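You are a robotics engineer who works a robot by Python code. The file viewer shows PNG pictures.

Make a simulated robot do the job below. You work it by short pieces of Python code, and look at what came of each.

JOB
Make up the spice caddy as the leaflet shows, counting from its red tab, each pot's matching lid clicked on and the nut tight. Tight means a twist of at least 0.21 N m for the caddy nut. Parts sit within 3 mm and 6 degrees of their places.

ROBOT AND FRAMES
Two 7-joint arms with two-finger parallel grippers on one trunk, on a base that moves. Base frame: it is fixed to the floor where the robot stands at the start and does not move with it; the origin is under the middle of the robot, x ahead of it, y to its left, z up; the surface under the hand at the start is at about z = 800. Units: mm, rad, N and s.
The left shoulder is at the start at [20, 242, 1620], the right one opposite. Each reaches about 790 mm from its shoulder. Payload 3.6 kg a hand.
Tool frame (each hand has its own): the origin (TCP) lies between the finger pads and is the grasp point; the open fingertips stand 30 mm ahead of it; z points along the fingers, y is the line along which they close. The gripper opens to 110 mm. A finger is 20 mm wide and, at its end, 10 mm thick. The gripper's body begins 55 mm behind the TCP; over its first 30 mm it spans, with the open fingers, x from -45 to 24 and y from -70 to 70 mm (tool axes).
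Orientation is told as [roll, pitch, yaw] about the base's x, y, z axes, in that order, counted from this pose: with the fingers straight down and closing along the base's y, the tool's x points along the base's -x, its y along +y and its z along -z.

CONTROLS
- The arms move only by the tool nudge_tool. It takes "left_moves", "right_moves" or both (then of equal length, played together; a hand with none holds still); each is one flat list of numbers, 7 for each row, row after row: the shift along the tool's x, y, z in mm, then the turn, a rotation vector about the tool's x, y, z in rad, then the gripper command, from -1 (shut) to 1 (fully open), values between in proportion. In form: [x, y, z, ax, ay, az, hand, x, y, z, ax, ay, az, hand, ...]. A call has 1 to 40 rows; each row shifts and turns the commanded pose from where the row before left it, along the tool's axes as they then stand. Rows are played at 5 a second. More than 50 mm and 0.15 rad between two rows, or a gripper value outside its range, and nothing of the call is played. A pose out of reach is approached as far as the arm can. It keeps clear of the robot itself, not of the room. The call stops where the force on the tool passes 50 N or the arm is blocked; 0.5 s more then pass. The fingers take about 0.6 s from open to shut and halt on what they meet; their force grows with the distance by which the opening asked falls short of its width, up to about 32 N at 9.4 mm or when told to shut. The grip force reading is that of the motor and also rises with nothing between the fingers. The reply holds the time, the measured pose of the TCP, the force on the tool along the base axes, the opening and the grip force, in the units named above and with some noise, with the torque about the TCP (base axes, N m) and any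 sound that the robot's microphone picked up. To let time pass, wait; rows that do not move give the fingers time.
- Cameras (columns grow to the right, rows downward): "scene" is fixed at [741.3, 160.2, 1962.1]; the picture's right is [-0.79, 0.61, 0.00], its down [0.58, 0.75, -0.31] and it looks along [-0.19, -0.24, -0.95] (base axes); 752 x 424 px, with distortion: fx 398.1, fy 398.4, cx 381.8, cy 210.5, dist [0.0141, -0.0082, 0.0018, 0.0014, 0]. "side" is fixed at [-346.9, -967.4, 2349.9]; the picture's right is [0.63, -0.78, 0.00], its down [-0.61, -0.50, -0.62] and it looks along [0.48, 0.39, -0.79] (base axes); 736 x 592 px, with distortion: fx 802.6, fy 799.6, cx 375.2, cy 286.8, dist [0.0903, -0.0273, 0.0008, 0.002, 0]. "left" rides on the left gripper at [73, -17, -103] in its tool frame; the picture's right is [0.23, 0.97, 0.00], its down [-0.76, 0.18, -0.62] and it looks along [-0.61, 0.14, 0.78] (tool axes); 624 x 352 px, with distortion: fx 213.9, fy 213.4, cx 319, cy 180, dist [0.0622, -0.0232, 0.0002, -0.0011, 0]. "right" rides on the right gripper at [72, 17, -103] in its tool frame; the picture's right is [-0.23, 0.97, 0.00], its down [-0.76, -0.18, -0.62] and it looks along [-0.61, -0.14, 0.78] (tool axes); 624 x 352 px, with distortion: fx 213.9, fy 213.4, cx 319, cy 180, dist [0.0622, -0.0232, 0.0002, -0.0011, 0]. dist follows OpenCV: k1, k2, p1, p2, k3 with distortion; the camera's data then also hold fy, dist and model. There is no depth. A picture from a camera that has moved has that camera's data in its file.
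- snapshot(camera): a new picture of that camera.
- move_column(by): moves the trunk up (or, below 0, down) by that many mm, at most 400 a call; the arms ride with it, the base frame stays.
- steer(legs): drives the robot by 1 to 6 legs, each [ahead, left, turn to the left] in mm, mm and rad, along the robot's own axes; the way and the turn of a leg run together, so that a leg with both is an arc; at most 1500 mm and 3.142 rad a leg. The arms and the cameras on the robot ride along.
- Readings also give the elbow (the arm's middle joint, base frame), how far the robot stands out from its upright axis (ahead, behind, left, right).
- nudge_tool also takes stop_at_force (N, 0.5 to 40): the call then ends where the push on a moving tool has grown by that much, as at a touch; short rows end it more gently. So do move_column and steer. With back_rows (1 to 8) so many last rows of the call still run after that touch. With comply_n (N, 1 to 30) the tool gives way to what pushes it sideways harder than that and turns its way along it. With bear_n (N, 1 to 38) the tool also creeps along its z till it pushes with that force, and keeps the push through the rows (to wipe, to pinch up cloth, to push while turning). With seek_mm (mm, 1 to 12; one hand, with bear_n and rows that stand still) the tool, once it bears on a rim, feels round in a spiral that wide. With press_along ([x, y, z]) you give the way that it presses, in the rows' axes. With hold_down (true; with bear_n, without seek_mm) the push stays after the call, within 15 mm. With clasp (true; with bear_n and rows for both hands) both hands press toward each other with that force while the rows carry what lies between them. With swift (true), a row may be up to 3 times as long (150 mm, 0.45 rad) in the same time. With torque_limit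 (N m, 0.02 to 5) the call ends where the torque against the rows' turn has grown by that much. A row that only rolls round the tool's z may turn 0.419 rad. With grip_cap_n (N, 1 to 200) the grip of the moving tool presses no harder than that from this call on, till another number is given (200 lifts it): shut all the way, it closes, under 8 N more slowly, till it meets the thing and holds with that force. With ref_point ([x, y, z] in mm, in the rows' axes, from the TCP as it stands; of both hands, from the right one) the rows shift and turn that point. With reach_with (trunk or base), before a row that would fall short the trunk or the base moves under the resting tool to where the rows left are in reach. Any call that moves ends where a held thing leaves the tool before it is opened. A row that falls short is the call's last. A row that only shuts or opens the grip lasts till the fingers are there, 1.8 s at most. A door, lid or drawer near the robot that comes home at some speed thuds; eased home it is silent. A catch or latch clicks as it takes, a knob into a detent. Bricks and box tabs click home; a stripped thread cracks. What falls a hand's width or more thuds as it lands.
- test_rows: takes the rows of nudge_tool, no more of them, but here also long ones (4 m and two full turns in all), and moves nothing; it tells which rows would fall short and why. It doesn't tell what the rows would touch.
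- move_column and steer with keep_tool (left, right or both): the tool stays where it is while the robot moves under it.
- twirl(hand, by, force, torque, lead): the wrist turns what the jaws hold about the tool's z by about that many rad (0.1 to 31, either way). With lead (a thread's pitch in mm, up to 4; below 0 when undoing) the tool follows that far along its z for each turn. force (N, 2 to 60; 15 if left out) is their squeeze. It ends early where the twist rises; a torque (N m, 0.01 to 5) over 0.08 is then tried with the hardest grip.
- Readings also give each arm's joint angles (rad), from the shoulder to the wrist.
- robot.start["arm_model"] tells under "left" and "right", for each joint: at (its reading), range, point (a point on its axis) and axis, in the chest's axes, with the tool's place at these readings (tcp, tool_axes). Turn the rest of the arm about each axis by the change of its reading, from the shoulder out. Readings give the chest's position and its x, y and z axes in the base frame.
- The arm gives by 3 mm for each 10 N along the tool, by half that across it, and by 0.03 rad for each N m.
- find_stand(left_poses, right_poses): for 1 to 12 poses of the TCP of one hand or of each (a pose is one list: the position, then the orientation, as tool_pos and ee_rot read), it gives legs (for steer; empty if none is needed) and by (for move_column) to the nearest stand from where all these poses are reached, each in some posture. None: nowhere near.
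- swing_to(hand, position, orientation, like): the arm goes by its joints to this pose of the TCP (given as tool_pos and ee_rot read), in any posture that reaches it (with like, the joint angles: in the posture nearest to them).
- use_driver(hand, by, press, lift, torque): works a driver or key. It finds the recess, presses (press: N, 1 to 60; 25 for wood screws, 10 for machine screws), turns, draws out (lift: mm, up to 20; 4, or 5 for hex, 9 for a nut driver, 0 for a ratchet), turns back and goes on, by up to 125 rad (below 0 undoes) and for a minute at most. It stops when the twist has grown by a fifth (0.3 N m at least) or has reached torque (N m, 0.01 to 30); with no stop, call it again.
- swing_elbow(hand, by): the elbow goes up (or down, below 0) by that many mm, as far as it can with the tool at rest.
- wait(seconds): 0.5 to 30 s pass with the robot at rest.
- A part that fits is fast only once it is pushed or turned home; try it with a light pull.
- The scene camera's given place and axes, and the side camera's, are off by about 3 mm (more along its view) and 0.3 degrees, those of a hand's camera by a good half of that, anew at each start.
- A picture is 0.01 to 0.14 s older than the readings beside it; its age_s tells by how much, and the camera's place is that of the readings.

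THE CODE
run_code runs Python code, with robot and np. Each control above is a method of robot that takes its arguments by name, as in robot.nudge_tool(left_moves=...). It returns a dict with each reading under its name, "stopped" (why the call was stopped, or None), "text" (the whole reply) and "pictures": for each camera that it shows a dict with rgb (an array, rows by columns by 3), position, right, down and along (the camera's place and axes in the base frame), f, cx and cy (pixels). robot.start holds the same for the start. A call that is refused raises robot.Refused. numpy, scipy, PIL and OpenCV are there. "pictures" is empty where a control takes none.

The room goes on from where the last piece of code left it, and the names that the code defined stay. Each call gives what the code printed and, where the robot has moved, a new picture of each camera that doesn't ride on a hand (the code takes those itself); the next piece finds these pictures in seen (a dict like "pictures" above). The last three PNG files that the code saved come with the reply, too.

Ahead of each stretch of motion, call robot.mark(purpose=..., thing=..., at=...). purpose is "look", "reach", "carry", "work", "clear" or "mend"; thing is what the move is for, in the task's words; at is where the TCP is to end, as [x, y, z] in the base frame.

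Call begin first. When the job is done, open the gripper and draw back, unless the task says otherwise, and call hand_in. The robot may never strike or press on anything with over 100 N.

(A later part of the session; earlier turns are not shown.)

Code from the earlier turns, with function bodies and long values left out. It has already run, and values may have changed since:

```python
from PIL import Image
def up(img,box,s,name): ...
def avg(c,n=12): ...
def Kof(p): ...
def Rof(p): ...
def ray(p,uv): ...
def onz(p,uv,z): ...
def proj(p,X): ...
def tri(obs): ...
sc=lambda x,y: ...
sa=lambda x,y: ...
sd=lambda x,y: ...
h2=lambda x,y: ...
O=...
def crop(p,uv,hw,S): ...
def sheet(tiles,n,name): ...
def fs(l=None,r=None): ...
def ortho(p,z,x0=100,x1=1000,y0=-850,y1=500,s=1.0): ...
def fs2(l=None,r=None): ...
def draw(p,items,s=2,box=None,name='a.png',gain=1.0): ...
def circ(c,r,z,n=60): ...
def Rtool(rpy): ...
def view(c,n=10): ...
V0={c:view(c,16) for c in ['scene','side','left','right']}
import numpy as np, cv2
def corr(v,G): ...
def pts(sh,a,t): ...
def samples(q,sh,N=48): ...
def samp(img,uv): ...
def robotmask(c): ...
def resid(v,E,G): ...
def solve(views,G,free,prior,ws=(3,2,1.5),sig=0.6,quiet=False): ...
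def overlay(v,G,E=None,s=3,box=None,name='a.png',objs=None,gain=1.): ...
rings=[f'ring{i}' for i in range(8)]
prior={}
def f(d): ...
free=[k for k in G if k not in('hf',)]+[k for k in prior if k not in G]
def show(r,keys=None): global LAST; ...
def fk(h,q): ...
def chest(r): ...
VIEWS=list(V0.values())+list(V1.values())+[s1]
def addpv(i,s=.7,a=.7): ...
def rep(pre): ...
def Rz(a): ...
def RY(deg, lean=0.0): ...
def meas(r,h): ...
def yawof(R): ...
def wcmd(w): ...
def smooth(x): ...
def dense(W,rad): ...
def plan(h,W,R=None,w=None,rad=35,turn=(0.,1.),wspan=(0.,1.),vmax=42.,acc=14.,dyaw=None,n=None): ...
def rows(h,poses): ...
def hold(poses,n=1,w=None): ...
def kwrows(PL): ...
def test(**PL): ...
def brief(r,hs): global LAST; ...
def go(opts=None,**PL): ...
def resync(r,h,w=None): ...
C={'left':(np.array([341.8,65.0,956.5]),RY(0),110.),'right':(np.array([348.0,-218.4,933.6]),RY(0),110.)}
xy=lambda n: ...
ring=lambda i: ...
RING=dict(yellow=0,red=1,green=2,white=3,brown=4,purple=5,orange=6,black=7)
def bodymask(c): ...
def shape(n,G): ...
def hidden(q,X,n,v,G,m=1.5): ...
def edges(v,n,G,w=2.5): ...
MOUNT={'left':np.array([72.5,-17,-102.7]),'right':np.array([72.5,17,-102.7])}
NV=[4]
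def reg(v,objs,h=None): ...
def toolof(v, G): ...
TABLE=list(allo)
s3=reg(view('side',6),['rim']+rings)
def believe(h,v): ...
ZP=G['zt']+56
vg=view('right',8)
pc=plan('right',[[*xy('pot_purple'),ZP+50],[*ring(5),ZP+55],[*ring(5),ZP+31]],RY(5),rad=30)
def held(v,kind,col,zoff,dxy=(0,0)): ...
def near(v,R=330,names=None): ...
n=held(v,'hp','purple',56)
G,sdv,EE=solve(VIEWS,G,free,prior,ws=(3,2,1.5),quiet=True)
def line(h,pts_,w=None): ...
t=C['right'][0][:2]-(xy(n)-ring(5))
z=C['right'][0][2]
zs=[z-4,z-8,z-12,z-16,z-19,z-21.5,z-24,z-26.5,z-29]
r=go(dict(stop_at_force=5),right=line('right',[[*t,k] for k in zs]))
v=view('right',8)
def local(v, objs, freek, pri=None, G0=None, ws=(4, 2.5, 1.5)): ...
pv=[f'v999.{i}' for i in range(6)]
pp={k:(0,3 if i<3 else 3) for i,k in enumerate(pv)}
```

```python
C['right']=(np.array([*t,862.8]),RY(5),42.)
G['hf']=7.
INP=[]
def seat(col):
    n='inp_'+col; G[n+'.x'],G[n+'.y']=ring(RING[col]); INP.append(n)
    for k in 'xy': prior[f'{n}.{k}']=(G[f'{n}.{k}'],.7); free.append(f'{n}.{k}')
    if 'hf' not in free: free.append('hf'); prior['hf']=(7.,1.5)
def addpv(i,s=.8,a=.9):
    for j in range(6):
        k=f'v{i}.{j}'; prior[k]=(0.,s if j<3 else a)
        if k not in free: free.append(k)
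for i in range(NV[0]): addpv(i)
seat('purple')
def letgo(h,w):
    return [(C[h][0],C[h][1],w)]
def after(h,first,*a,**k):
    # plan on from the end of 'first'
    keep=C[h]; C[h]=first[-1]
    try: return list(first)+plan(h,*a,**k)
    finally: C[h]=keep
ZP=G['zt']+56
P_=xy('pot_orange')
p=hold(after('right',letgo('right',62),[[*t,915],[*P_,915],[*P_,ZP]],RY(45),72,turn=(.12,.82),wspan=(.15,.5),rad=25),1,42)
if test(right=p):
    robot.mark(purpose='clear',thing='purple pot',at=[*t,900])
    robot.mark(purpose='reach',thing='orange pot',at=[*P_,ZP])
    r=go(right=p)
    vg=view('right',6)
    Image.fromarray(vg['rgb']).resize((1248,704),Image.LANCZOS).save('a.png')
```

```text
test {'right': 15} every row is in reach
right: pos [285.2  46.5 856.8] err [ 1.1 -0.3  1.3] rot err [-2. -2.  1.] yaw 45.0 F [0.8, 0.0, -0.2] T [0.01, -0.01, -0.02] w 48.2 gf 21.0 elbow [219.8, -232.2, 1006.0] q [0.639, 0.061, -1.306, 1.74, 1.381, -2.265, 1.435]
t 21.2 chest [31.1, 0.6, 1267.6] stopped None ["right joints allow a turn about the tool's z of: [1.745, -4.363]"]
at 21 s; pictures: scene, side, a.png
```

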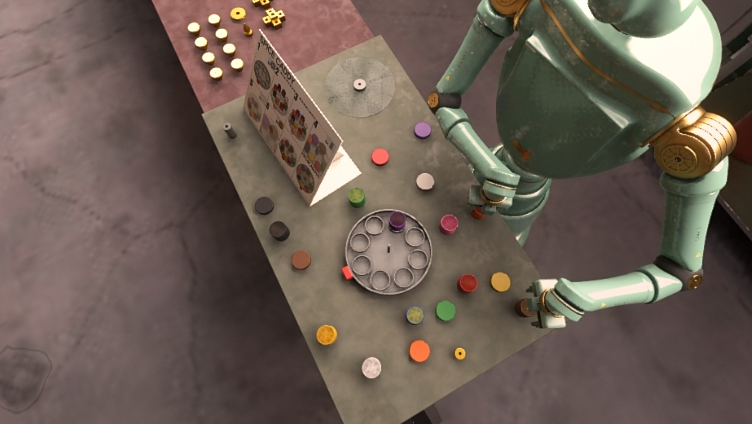

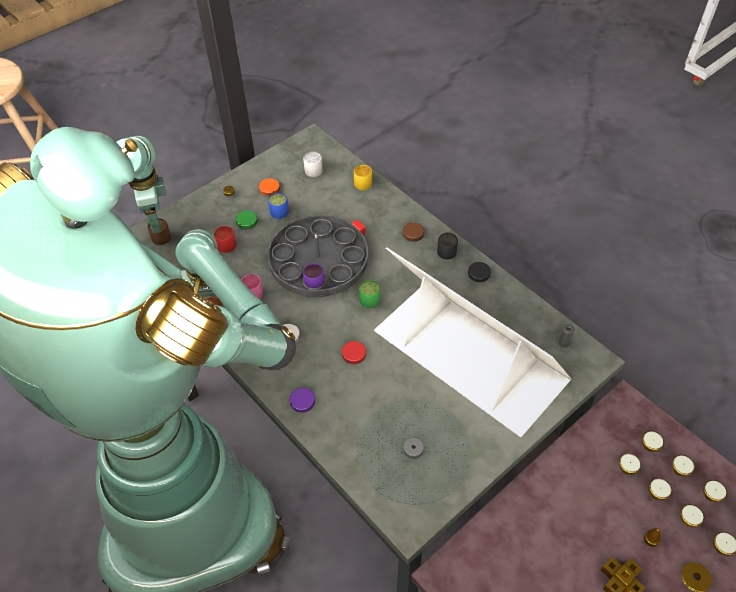

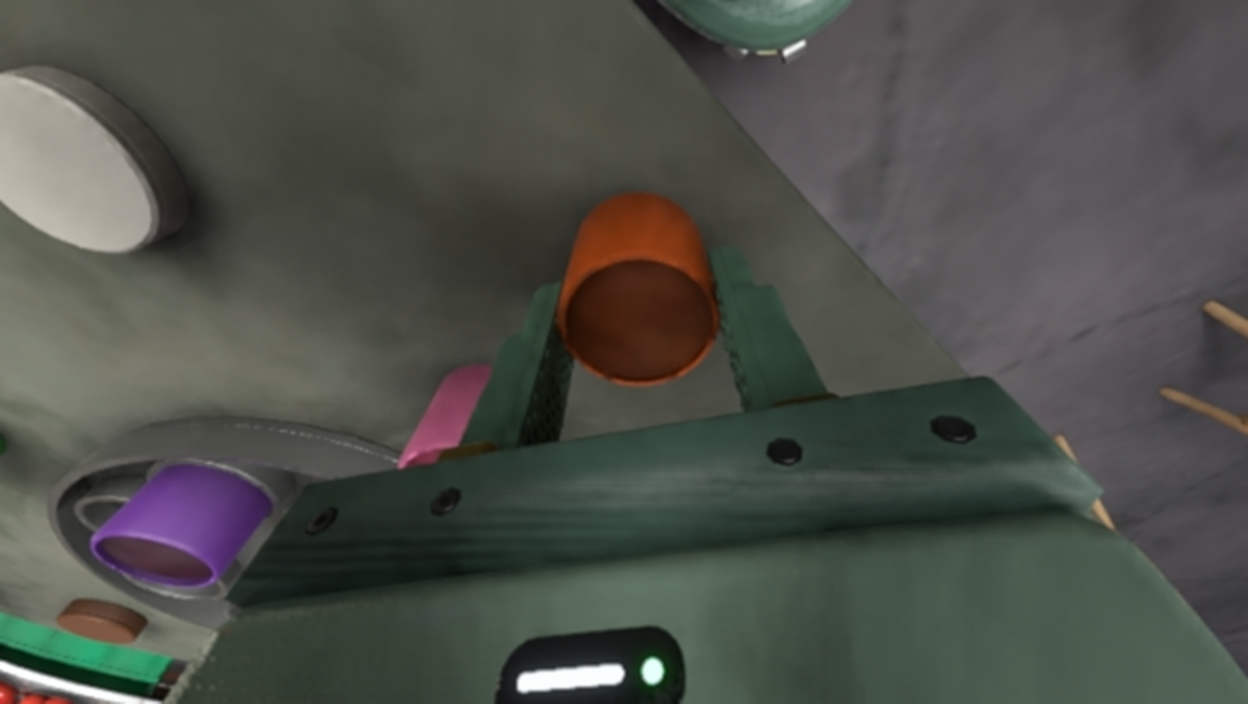

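```python
src4='''
def boxpts(x,y,z,n=(3,3,3)):
    return np.array(np.meshgrid(np.linspace(*x,n[0]),np.linspace(*y,n[1]),np.linspace(*z,n[2]))).reshape(3,-1).T
def cylpts(r,z0,z1,nz=3,n=20):
    a=np.linspace(0,2*np.pi,n,endpoint=False); return np.vstack([np.c_[r*np.cos(a),r*np.sin(a),np.full(n,z)] for z in np.linspace(z0,z1,nz)])
def handpts(h,w):
    s=-1 if h=='left' else 1
    f=np.vstack([boxpts((-10,10),(w/2,w/2+10),(15,30),(3,2,2)),boxpts((-11,11),(w/2,w/2+18),(-55,16),(3,2,5))])
    return dict(finger=np.vstack([f,f*[1,-1,1]]),body=boxpts((-45,24),(-80,80),(-110,-55),(4,7,3)),cam=boxpts((55,105),(17*s-22,17*s+28) if s>0 else (-45,5),(-140,-92)),wrist=cylpts(58,-250,-110,6))
LEAF=np.array([[532,-274.7,1063],[514.6,-692.3,1063],[666.2,-700,800],[683,-281,800]])
def tri_pts(a,b,c,n=30):
    u,v=np.meshgrid(np.linspace(0,1,n),np.linspace(0,1,n)); m=u+v<=1.001
    return np.array(a)+np.outer(u[m],np.subtract(b,a))+np.outer(v[m],np.subtract(c,a))
from scipy.spatial import cKDTree
LT=cKDTree(np.vstack([tri_pts(*LEAF[:3],70),tri_pts(LEAF[0],LEAF[2],LEAF[3],70),tri_pts([488,-355,800],[675,-362,800],[565,-358,1000]),tri_pts([478,-612,800],[665,-618,800],[553,-615,1000])]))
def dcyl(X,x,y,r,z1):
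    a=np.hypot(X[:,0]-x,X[:,1]-y)-r; b=X[:,2]-z1
    return np.where((a>0)&(b>0),np.hypot(a,b),np.maximum(a,b))
def obstacles(skip=()):
    o={n:(*shape(n,G)[:3],shape(n,G)[4]) for n in TABLE+INP+ONL if n not in skip}
    o['post']=(G['tray.x'],G['tray.y'],POSTR[0],G['zt']+85)
    o['tray']=(G['tray.x'],G['tray.y'],127,G['zt']+27)
    return {k:x for k,x in o.items() if k not in skip}
def clear(h,poses,load=None,skip=(),wmin=0,top=4):
    # load: (radius, lowest, highest) below the TCP, upright
    ob=obstacles(skip); res={}; prev=C[h]
    for i,P_ in enumerate(poses):
        for f in (.33,.67,1):
            p=prev[0]+(P_[0]-prev[0])*f; R=P_[1] if f>.5 else prev[1]; w=max(prev[2]+(P_[2]-prev[2])*f,wmin)
            parts={k:p+x@R.T for k,x in handpts(h,w).items()}
            if load: parts['load']=p+cylpts(load[0],-load[1],-load[2],3,36)
            for k,X in parts.items():
                ds={n:dcyl(X,*c).min() for n,c in ob.items()}; ds['leaflet']=LT.query(X)[0].min()
                for n,d in ds.items():
                    if d<res.get((k,n),(1e9,))[0]: res[(k,n)]=(round(float(d),1),i+1)
        prev=P_
    out=sorted(res.items(),key=lambda x:x[1][0])[:top]; print('clearance',out); return out[0][1][0]
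ONL=[]; POSTR=[4.]
def refit(quiet=True,ws=(3,2,1.5)):
    global G,sdv,EE
    G,sdv,EE=solve(VIEWS,G,free,prior,ws=ws,quiet=quiet)
def look_pot(h,col,zoff=56,dxy=(0,0),n_=10):
    v=view(h,n_); reg(v,near(v)+INP+rings+['rim']); n=held(v,'hp',col,zoff,dxy); refit(ws=(4,2,1.5))
    d=xy(n)-ring(RING[col]); print('tool-cmd',(toolof(v,G)-C[h][0]).round(1),'pot-tool',(np.r_[xy(n),G[n+'.z']]-toolof(v,G)).round(1),'pot-ring',d.round(2),'over ring',round(G[n+'.z']-G['zt']-G['hr'],1),'edges',{e['n']:len(e['a']) for e in EE[-1]})
    overlay(v,G,s=4,box=(140,0,500,230),name='a.png',gain=1.4); believe(h,v); return v,n,d
def lower_pot(h,col,n,d):
    t=C[h][0][:2]-d; z=C[h][0][2]; R=C[h][1]; zf=z-(G[n+'.z']-G['zt']-G['hf'])
    zs=list(np.linspace(z,zf+3,int(np.ceil((z-zf-3)/4.6))+1)[1:])+[zf+.5,zf-1.5,zf-3.5]
    robot.mark(purpose='carry',thing=col+' pot',at=[*t,zf])
    r=go(dict(stop_at_force=5),**{h:line(h,[[*t,k] for k in zs])})
    zm=(r[h+'_tool_pos'][2]); print('expected floor at',round(zf,1),'got',zm)
    C[h]=(np.array([*t,(zm+zf)/2 if abs(zm-zf)<2 else zm]),R,C[h][2]); return abs(zm-zf)<2.5
'''
open('mov2.py','w').write(src4); exec(src4)
TABLE.remove('pot_orange')
reg(vg,['lid_white','inp_purple','pot_pink']); vg['occ']=['pot_orange']
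pc=plan('right',[[*xy('pot_orange'),930],[*ring(6),930],[*ring(6),ZP+31]],RY(0),rad=28,turn=(.12,.85))
if test(right=pc) and clear('right',pc,(25,56,8),wmin=49)>3:
    robot.mark(purpose='carry',thing='orange pot',at=[*ring(6),ZP+7])
    r=go(right=pc)
    v,n,d=look_pot('right','orange')
```

```text
test {'right': 15} every row is in reach
clearance [(('load', 'tray'), (4.0, 15)), (('load', 'inp_purple'), (12.1, 13)), (('finger', 'inp_purple'), (22.6, 15)), (('load', 'pot_pink'), (26.1, 6))]
right: pos [ 563.7 -109.6  887.5] err [ 0.8 -0.5  1. ] rot err [ 1. -2.  3.] yaw 0.2 F [-0.4, 0.3, -1.7] T [0.05, -0.03, -0.02] w 48.1 gf 21.5 elbow [310.8, -252.1, 1094.7] q [1.016, 0.106, -0.881, 0.932, 1.347, -1.936, 1.21]
t 24.8 chest [31.2, 0.5, 1267.4] stopped None ["right joints allow a turn about the tool's z of: [2.269, -4.189]"]
tool-cmd [0.6 0.6 1. ] pot-tool [ -1.2  -1.1 -55.6] pot-ring [-0.5  -0.16] over ring 11.9 edges {'pot_green': 58, 'inp_purple': 31, 'ring0': 14, 'ring1': 35, 'ring2': 44, 'ring3': 22, 'ring4': 10, 'ring6': 21, 'ring7': 12, 'rim': 18, 'hp11_orange': 42}
at 25 s; pictures: scene, side, a.png
```

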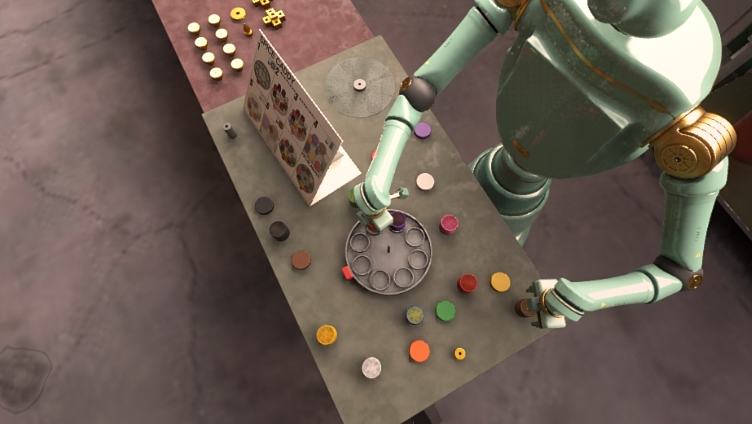

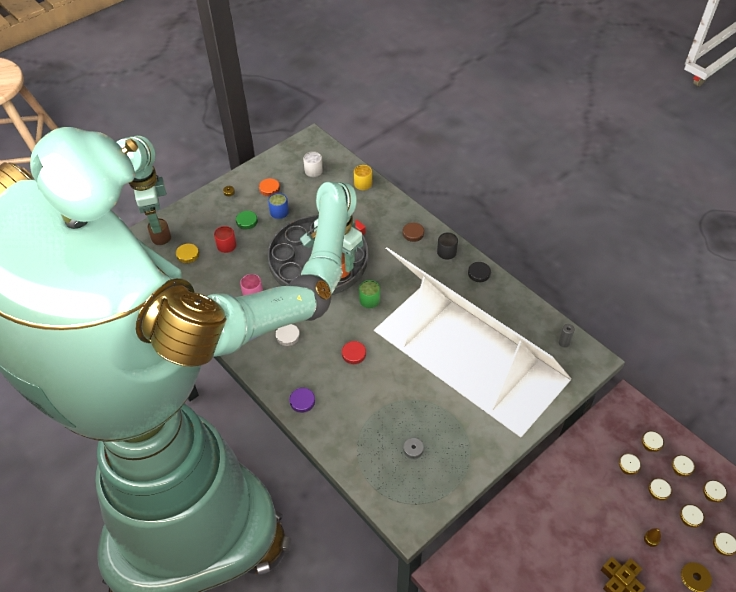

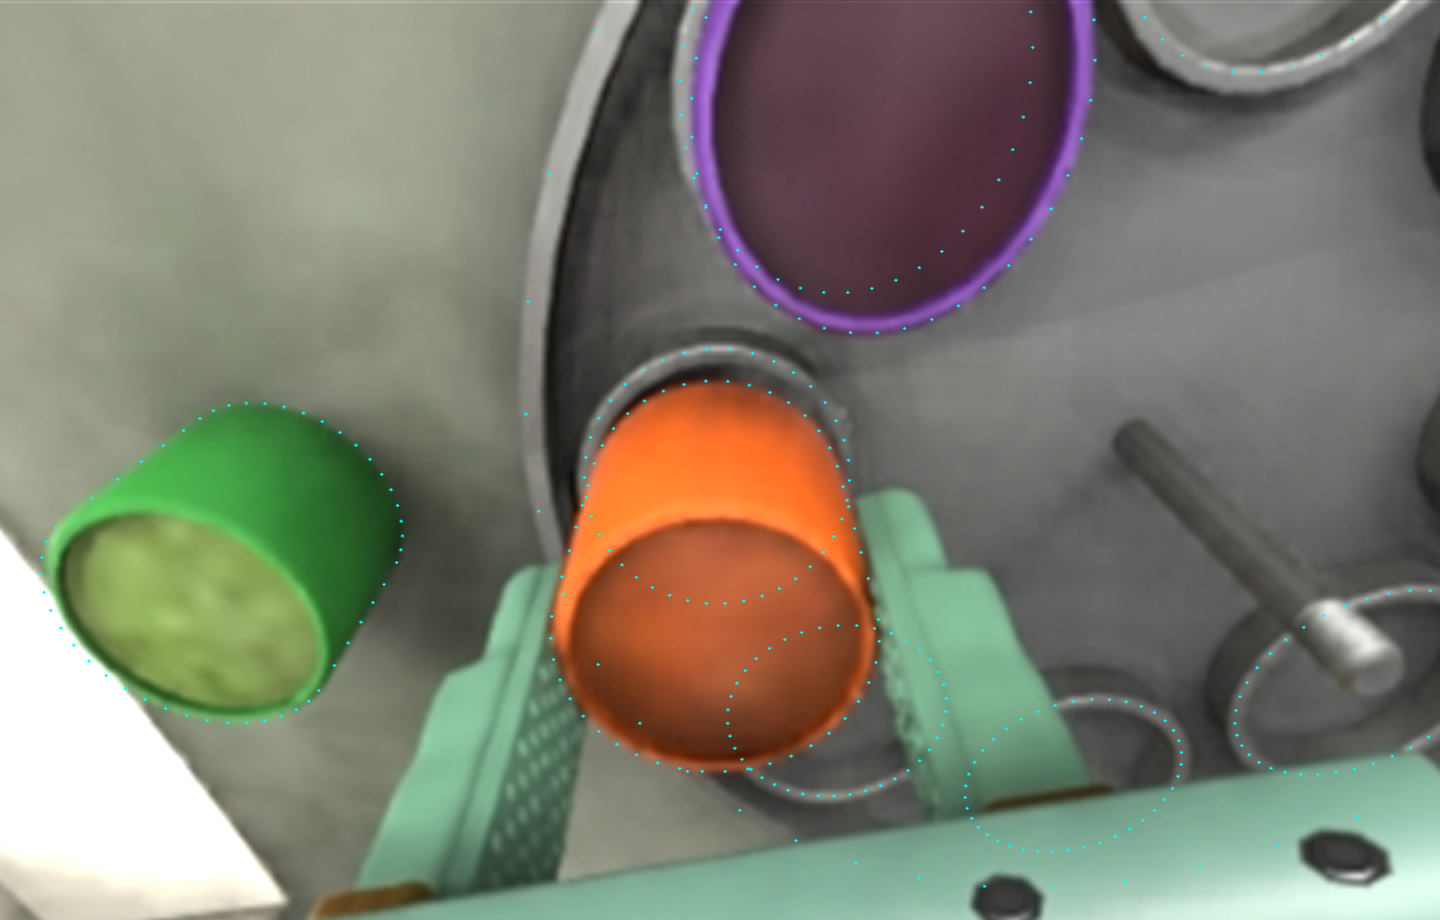

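```python
ok=lower_pot('right','orange',n,d)
if ok:
    seat('orange')
    t=C['right'][0][:2]
    pr=after('right',letgo('right',62),[[*t,915],[430,-190,940],[300,-330,945]],RY(0),74,wspan=(.2,.8),rad=[25,90])
    ZP=G['zt']+56
    pl=plan('left',[[*xy('pot_brown'),ZP]])
    pl=[C['left']]*(len(pr)-len(pl)-2)+pl; pl=hold(pl,3,42)
    if test(left=pl,right=pr) and clear('right',pr,skip=['inp_orange'])>3:
        robot.mark(purpose='reach',thing='brown pot (left hand); the right hand clears the orange pot',at=[*xy('pot_brown'),ZP])
        r=go(left=pl,right=pr)
        vg=view('left',6)
        Image.fromarray(vg['rgb']).resize((1248,704),Image.LANCZOS).save('a.png')
```

```text
right: pos [ 563.9 -108.6  862.7] err [-0.1 -0.3  3.5] rot err [-4. -2.  4.] yaw 0.2 F [1.2, -2.0, 2.8] T [-0.08, -0.04, 0.03] w 48.1 gf 20.6 elbow [308.5, -244.0, 1091.8] q [1.007, 0.079, -0.895, 0.843, 1.285, -1.831, 1.133]
t 27.0 chest [31.0, 0.4, 1267.4] stopped stopped in row 8 (right hand): the force on the tool changed by as much as was asked; the commanded pose now lies on the row's line, as far along as the tool got ["right joints allow a turn about the tool's z of: [1.92, -4.014]", "stopped in row 8 (right hand): the force on the tool changed by as much as was asked; the commanded pose now lies on the row's line, as far along as the tool got"]
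expected floor at 862.7 got 862.7
test {'left': 15, 'right': 15} every row is in reach
clearance [(('finger', 'tray'), (6.5, 1)), (('finger', 'inp_purple'), (22.9, 2)), (('finger', 'pot_green'), (27.6, 1)), (('finger', 'post'), (32.7, 1))]
left: pos [373.3 338.4 854.4] err [-0.5  0.1 -0.8] rot err [ 3.  1. -0.] yaw -35.0 F [-1.6, -0.2, 0.5] T [0.0, 0.08, -0.04] w 48.5 gf 19.5 elbow [100.8, 433.4, 1022.0] q [0.18, 0.689, -0.279, 1.868, 1.429, -2.131, 0.529]
right: pos [ 300.9 -330.9  945.9] err [ 0.9 -0.9  0.9] rot err [ 0.  1. -4.] yaw -0.2 F [0.2, -0.2, 0.3] T [-0.02, -0.01, 0.01] w 74.2 gf 0.1 elbow [92.4, -531.1, 1155.5] q [0.223, 1.23, -0.501, 2.311, 1.693, -1.887, 1.463]
t 30.9 chest [30.8, 0.4, 1268.0] stopped None ["left joints allow a turn about the tool's z of: [3.491, -2.967]", "right joints allow a turn about the tool's z of: [1.571, -4.538]"]
at 31 s; pictures: scene, side, a.png
```

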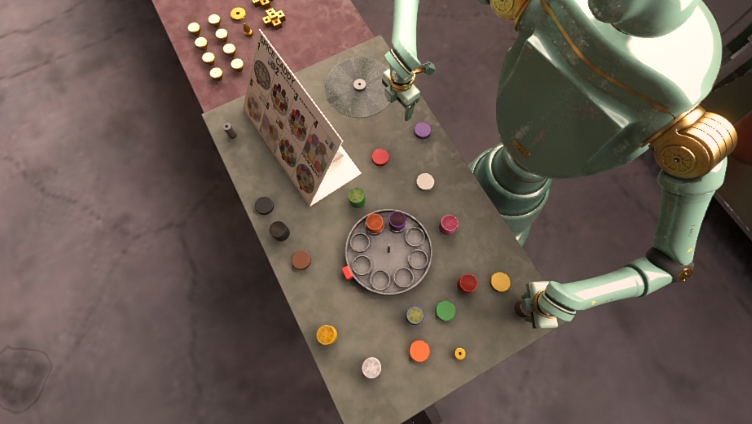

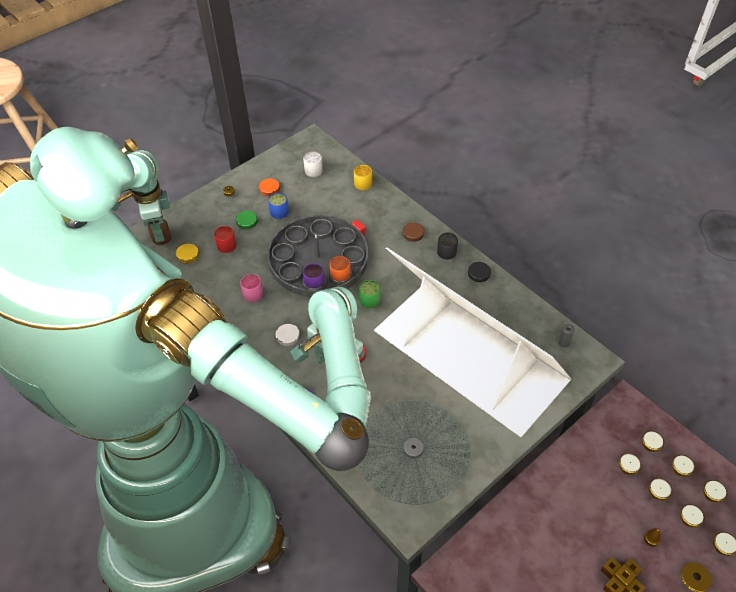

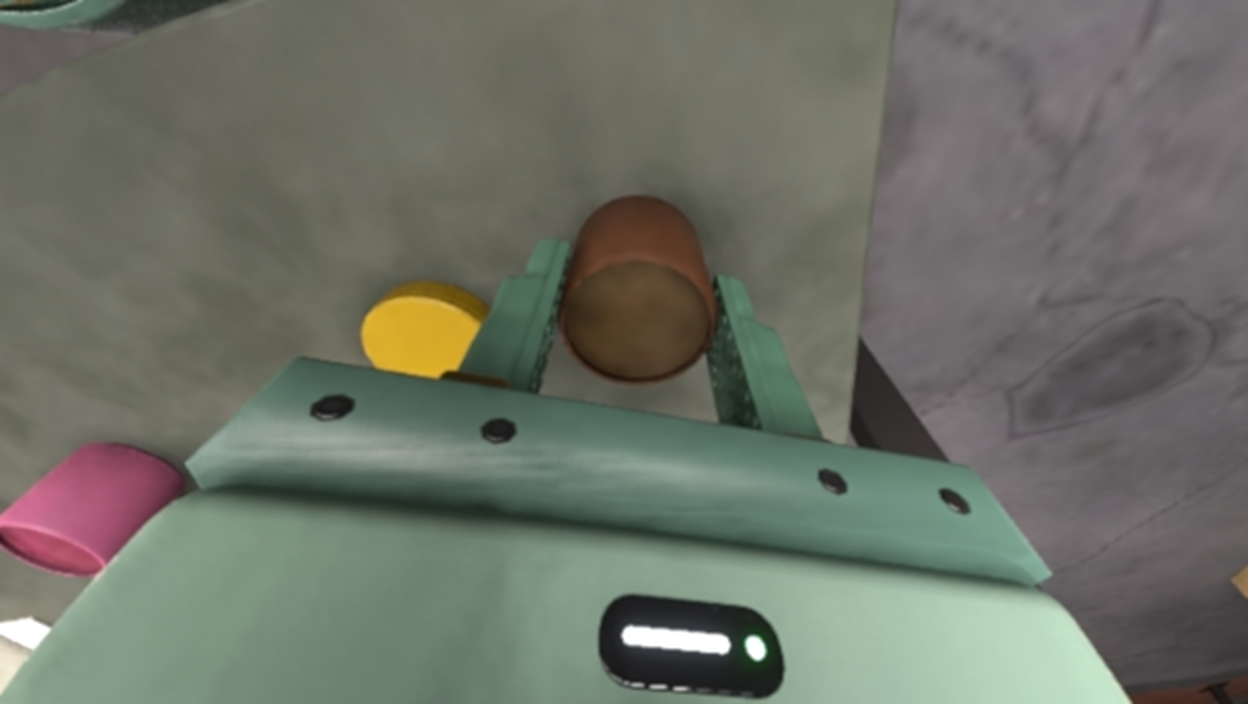

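```python
TABLE.remove('pot_brown')
reg(vg,['lid_yellow','pot_pink']); vg['occ']=['pot_brown']
pc=plan('left',[[*xy('pot_brown'),925],[*ring(4),925],[*ring(4),ZP+31]],RY(-50),rad=28,turn=(.12,.85))
if test(left=pc) and clear('left',pc,(25,56,8),wmin=49)>3:
    robot.mark(purpose='carry',thing='brown pot',at=[*ring(4),ZP+7])
    r=go(left=pc)
    v,n,d=look_pot('left','brown')
    rep(['left','right','zt','tray','hf','inp'])
```

```text
test {'left': 16} every row is in reach
clearance [(('load', 'tray'), (4.0, 16)), (('load', 'inp_purple'), (17.5, 15)), (('load', 'pot_red'), (21.4, 9)), (('finger', 'inp_purple'), (25.6, 16))]
left: pos [490.1  -7.9 883.2] err [ 0.3  0.9 -3. ] rot err [ 2. -2.  5.] yaw -49.7 F [-0.9, 0.1, 0.0] T [0.02, 0.01, -0.02] w 48.5 gf 19.3 elbow [285.4, 194.5, 1063.0] q [0.885, -0.077, -0.908, 1.108, 1.276, -2.091, 0.681]
t 34.5 chest [31.6, 0.1, 1267.5] stopped None ["left joints allow a turn about the tool's z of: [3.665, -2.443]"]
tool-cmd [ 1.5  0.2 -1.9] pot-tool [  0.6  -1.2 -55. ] pot-ring [ 1.91 -1.24] over ring 9.3 edges {'lid_red': 40, 'lid_white': 41, 'pot_blue': 35, 'ring1': 29, 'ring2': 48, 'ring3': 45, 'ring4': 18, 'rim': 29, 'hp13_brown': 47}
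zt 799.18±0.57 | tray.x 576.73±0.49 | tray.y -22.37±0.48 | left.0 0.25±0.58 | left.1 1.52±0.59 | left.2 0.34±0.66 | left.3 0.58±0.76 | left.4 0.86±0.77 | left.5 0.20±0.83 | right.0 -0.55±0.49 | right.1 -0.05±0.54 | right.2 1.86±0.60 | right.3 1.35±0.74 | right.4 0.62±0.72 | right.5 -0.53±0.80 | inp_purple.x 505.64±0.47 | inp_purple.y -73.80±0.45 | hf 8.04±0.28 | inp_orange.x 562.83±0.70 | inp_orange.y -109.46±0.70
at 35 s; pictures: scene, side, a.png
```

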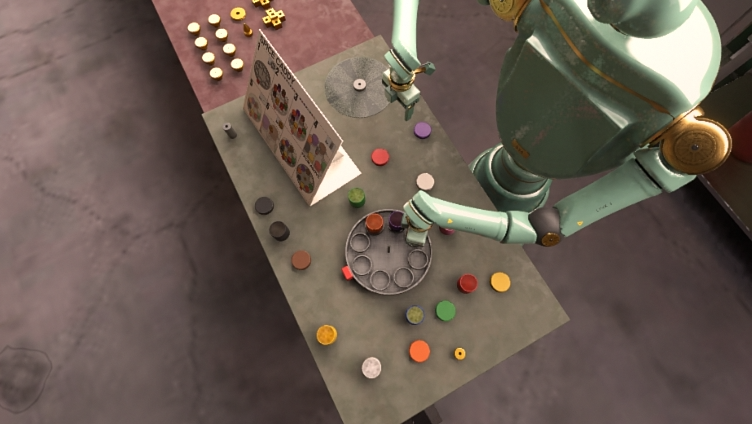

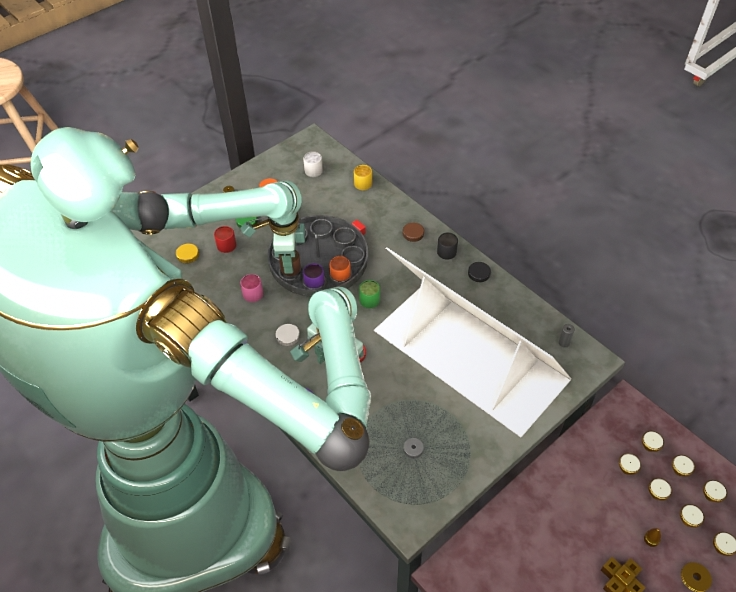

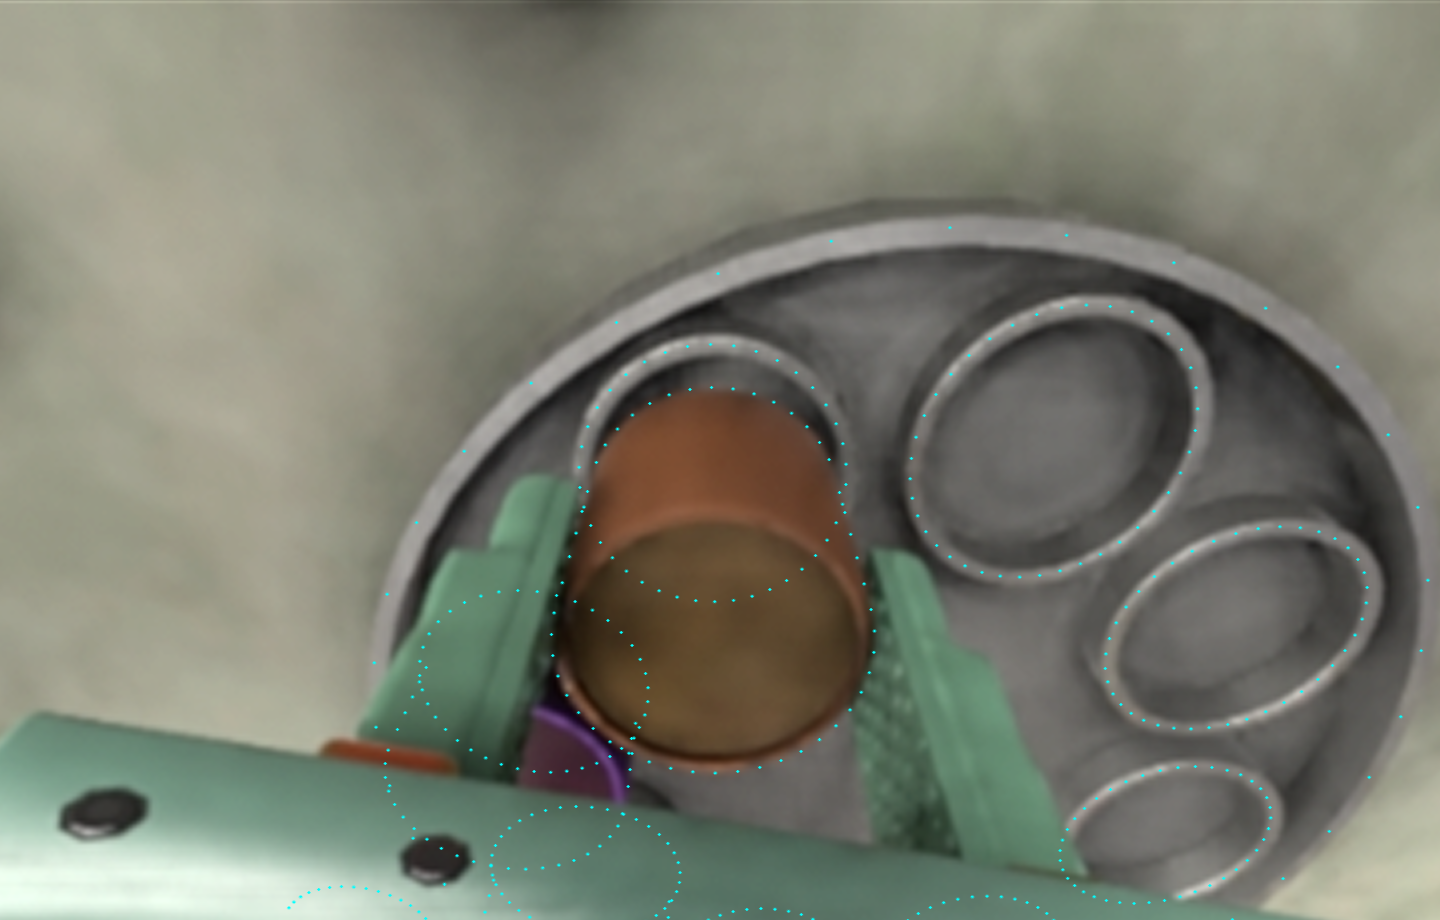

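```python
ok=lower_pot('left','brown',n,d)
sv=corr(view('side',2),G); cv_=corr(view('scene',2),G)
it=[([[0,0,z]],(255,0,0),str(z)) for z in range(400,1301,100)]
it+=[(circ((0,0),r,z,90),c) for r,z,c in [(90,750,(255,255,0)),(60,820,(0,255,255)),(130,900,(255,0,255))]]
draw(sv,it,4,(0,280,330,592),'a.png')
draw(cv_,it,5,(440,40,700,270),'b.png',gain=1.6)
for q4 in [.035,.15,.3,.45,.6,.843,2.0,2.3,2.5]:
    P_=fk('left',[0,0,0,q4,0,0,0])[2]; print(q4,np.linalg.norm(P_[5]-P_[1]).round(1),end='; ')
```

```text
left: pos [488.   -8.3 863.6] err [-1.4 -0.9  4.9] rot err [ 2. -2.  5.] yaw -49.7 F [0.0, 0.6, -0.8] T [-0.02, -0.01, 0.04] w 48.5 gf 19.1 elbow [281.4, 190.4, 1058.7] q [0.867, -0.079, -0.927, 1.063, 1.22, -2.005, 0.623]
t 36.8 chest [31.4, 0.1, 1267.5] stopped stopped in row 8 (left hand): the force on the tool changed by as much as was asked; the commanded pose now lies on the row's line, as far along as the tool got ["left joints allow a turn about the tool's z of: [3.665, -2.443]", "stopped in row 8 (left hand): the force on the tool changed by as much as was asked; the commanded pose now lies on the row's line, as far along as the tool got"]
expected floor at 862.2 got 863.6
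0.035 600.9; 0.15 602.7; 0.3 602.0; 0.45 597.9; 0.6 590.4; 0.843 571.4; 2.0 373.8; 2.3 299.1; 2.5 245.6;
at 37 s; pictures: scene, side, a.png, b.png
```

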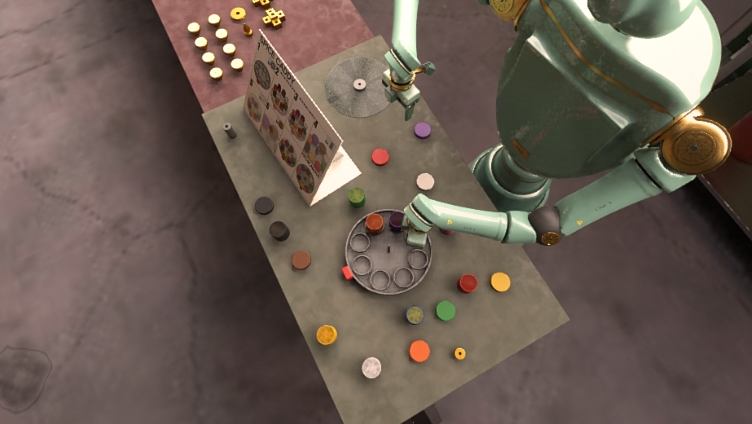

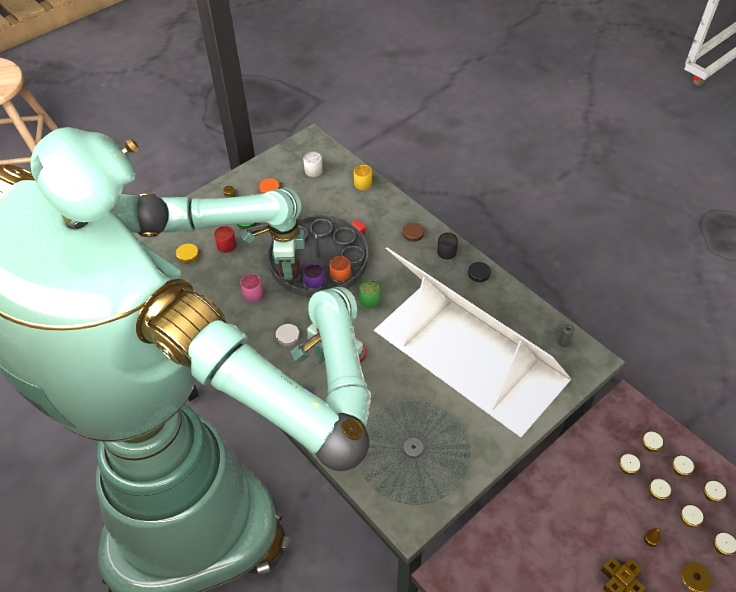

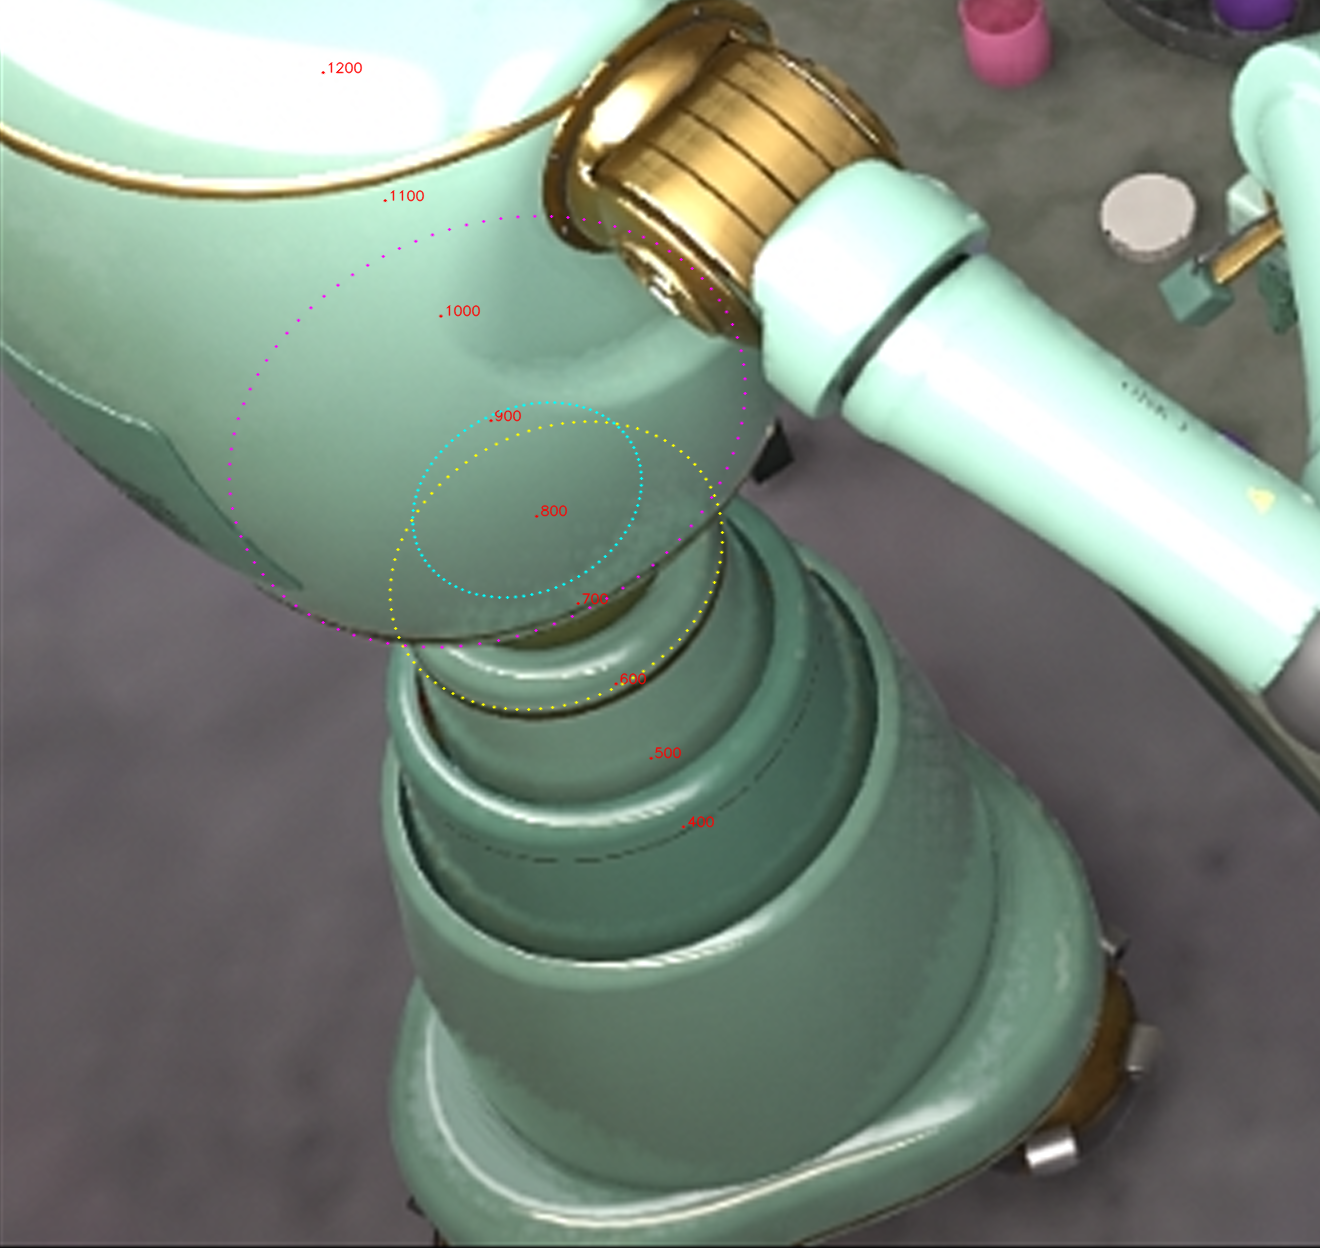

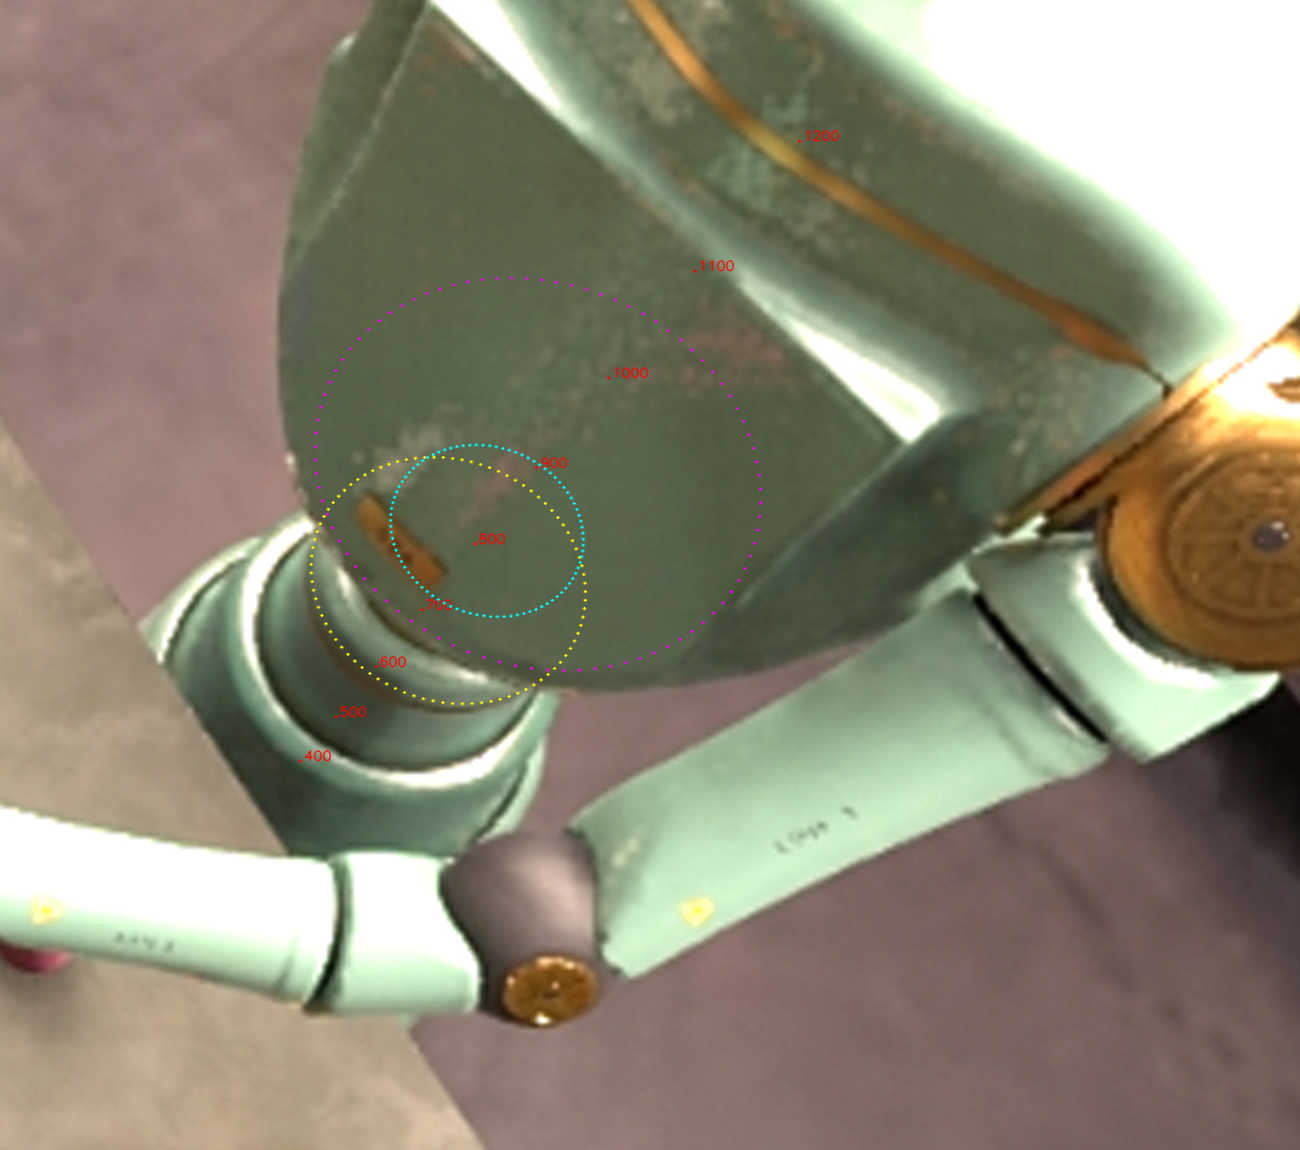

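```python
c1=tri([(corr(V0[c],G),uv) for c,uv in O['table_c1'].items()])[0]
e1=onz(corr(V0['scene'],G),O['table_c1']['scene'],G['zt'])[:2]; e2=onz(corr(V0['side'],G),(407,557),G['zt'])[:2]; e3=onz(corr(V0['scene'],G),(381,34.5),G['zt'])[:2]
print(e1,e2,e3)
ev=(e1-e3)/np.linalg.norm(e1-e3); eu=np.array([ev[1],-ev[0]]); TO=e1-ev*(e1[1]/ev[1]); TH=np.arctan2(eu[1],eu[0]); print(TO,np.degrees(TH))
uv_=lambda p:np.array([(np.array(p[:2])-TO)@eu,(np.array(p[:2])-TO)@ev])
W_=lambda u,v:TO+u*eu+v*ev
def shoulder(b,hd,down,h='left'):
    pit=0.0187*((down+30)/230)**3
    return np.r_[b+Rz(hd)[:2,:2]@[360*pit+19.6,242 if h=='left' else -242],1620-down]
def dists(b,hd,down,T,h='left'):
    s=shoulder(b,hd,down,h); return np.array([np.linalg.norm(np.array(t)+[0,0,190]-s) for t in T])
def best(far,nearT,u=-120,vs=range(-400,170,10),h='left',hs=range(-95,1,5)):
    o=[]
    for v0 in vs:
        for hd in hs:
            for dn in (312,332,352,372,392):
                a=dists(W_(u,v0),TH+np.radians(hd),dn,far,h); b=dists(W_(u,v0),TH+np.radians(hd),dn,nearT,h)
                o.append((round(min((600-a.max())*2,b.min()-246)),v0,hd,dn,a.round(),b.round()))
    o.sort(key=lambda x:-x[0]); return o
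P3=lambda n,z:[*xy(n),z]
A1=best([P3(n,855) for n in('pot_white','pot_yellow','pot_green')],[[*ring(i),930] for i in(0,1,2,3)]+[P3('pot_red',925)])
for x in A1[:3]+[x for x in A1 if x[3]==352][:4]: print('A1',x)
A2=best([P3('pot_black',855)]+[P3(n,832) for n in('lid_black','lid_brown','lid_orange')],[[*ring(i),915] for i in(0,2,4,6,7)])
for x in A2[:3]+[x for x in A2 if x[3]==352][:3]: print('A2',x)
A3=best([P3(n,855) for n in('pot_white','pot_yellow','pot_green','pot_black')]+[P3(n,832) for n in('lid_orange','lid_brown')],[[*ring(i),925] for i in(0,1,2,3,7,6,4)]+[P3('pot_red',925),P3('lid_yellow',900)])
for x in A3[:3]+[x for x in A3 if x[3]==352][:3]: print('A12',x)
```

```text
[293.67080733 438.80884525] [ 117.66239487 -661.73839835] [ 116.74461555 -657.85878679]
[222.87745514   0.        ] -9.164603613803004
A1 (30, -40, -75, 312, array([584., 583., 379.]), array([372., 364., 327., 276., 320.]))
A1 (30, -20, -80, 312, array([584., 583., 378.]), array([371., 364., 327., 276., 321.]))
A1 (30, 0, -85, 312, array([585., 584., 378.]), array([372., 365., 328., 277., 322.]))
A1 (23, -130, -55, 352, array([588., 586., 359.]), array([371., 365., 326., 269., 315.]))
A1 (23, -120, -60, 352, array([588., 583., 351.]), array([366., 362., 325., 269., 321.]))
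A1 (23, -90, -70, 352, array([588., 579., 340.]), array([360., 359., 324., 269., 328.]))
A1 (23, -50, -80, 352, array([588., 578., 338.]), array([359., 358., 324., 269., 330.]))
A2 (29, -70, -90, 332, array([547., 586., 541., 584.]), array([397., 379., 276., 301., 357.]))
A2 (28, -90, -85, 332, array([545., 583., 538., 582.]), array([394., 376., 274., 299., 354.]))
A2 (27, -150, -70, 332, array([547., 586., 540., 580.]), array([394., 374., 273., 299., 354.]))
A2 (26, -200, -60, 352, array([545., 581., 539., 584.]), array([397., 378., 272., 297., 355.]))
A2 (26, -80, -90, 352, array([538., 573., 533., 586.]), array([394., 379., 272., 293., 351.]))
A2 (24, -220, -55, 352, array([552., 588., 545., 588.]), array([403., 383., 276., 303., 361.]))
A12 (6, -100, -60, 312, array([593., 594., 389., 585., 531., 561.]), array([386., 377., 339., 287., 361., 312., 252., 322., 355.]))
A12 (6, -100, -55, 312, array([589., 596., 402., 597., 524., 570.]), array([391., 379., 337., 285., 369., 322., 254., 310., 339.]))
A12 (6, 30, -95, 312, array([597., 594., 379., 574., 539., 554.]), array([382., 377., 341., 290., 355., 305., 252., 333., 369.]))
A12 (-4, -160, -45, 352, array([599., 601., 377., 586., 531., 562.]), array([390., 382., 340., 282., 362., 308., 242., 315., 341.]))
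A12 (-6, -150, -45, 352, array([594., 598., 380., 589., 525., 563.]), array([389., 379., 336., 278., 362., 310., 240., 308., 332.]))
A12 (-7, -160, -50, 352, array([601., 598., 363., 572., 537., 551.]), array([383., 379., 340., 283., 353., 298., 239., 326., 356.]))
at 37 s; pictures: none, as the robot has not moved
```

```python
seat('brown'); t=C['left'][0][:2]; ZP=G['zt']+56; P_=xy('pot_red')
p=hold(after('left',letgo('left',62),[[*t,912],[*P_,905],[*P_,ZP]],RY(-50),72,wspan=(.2,.5),rad=25),1,42)
if test(left=p) and clear('left',p,skip=['inp_brown','pot_red'],wmin=49)>3:
    robot.mark(purpose='reach',thing='red pot',at=[*P_,ZP])
    r=go(left=p)
    vg=view('left',6); TABLE.remove('pot_red'); reg(vg,near(vg,200)); vg['occ']=['pot_red']
    if 46<r['left_grip_width']<51:
        pc=plan('left',[[*P_,925],[578,128,925]],rad=28)
        if test(left=pc) and clear('left',pc,(25,56,8),wmin=49)>3:
            robot.mark(purpose='carry',thing='red pot',at=[*ring(1),ZP+8])
            r=go(left=pc)
    Image.fromarray(vg['rgb']).save('a.png')
def leg_to(b,hd):
    x,y,h0=LAST['robot x, y, heading']; th=hd-h0
    d=Rz(-h0)[:2,:2]@(np.array(b)-[x,y])
    if abs(th)>1e-6: d=np.linalg.solve(np.array([[np.sin(th),-(1-np.cos(th))],[1-np.cos(th),np.sin(th)]])/th,d)
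    return [float(d[0]),float(d[1]),float(th)]
print(W_(-120,-130),leg_to(W_(-120,-130),TH+np.radians(-55)))
```

```text
test {'left': 13} every row is in reach
clearance [(('finger', 'tray'), (6.7, 1)), (('finger', 'inp_purple'), (25.6, 1)), (('finger', 'lid_green'), (27.3, 12)), (('body', 'post'), (38.7, 1))]
left: pos [458.1 189.4 853.9] err [-3.2  0.5 -1.3] rot err [4. 1. 5.] yaw -49.7 F [0.7, -0.3, -0.6] T [0.02, 0.01, 0.01] w 48.2 gf 21.1 elbow [216.2, 346.1, 1024.7] q [0.609, 0.403, -0.696, 1.566, 1.377, -2.157, 0.52]
t 40.2 chest [31.6, 0.2, 1267.4] stopped None ["left joints allow a turn about the tool's z of: [3.491, -2.967]"]
test {'left': 9} every row is in reach
clearance [(('load', 'pot_blue'), (27.6, 9)), (('finger', 'lid_green'), (36.1, 1)), (('load', 'lid_green'), (42.2, 1)), (('load', 'tray'), (42.8, 8))]
left: pos [577.7 127.4 927.1] err [-0.3 -0.6  2.1] rot err [ 3. -0.  5.] yaw -49.7 F [0.2, 0.4, -0.4] T [0.0, 0.01, -0.02] w 48.2 gf 20.7 elbow [317.5, 251.4, 1101.5] q [1.035, 0.098, -0.721, 0.962, 1.349, -2.117, 0.367]
t 42.5 chest [31.7, 0.3, 1267.1] stopped None ["left joints allow a turn about the tool's z of: [3.316, -3.142]"]
[  83.7040016  -109.22797184] [135.77413028935783, -52.03823376715879, -1.1198835962979146]
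at 42 s; pictures: scene, side, a.png
```

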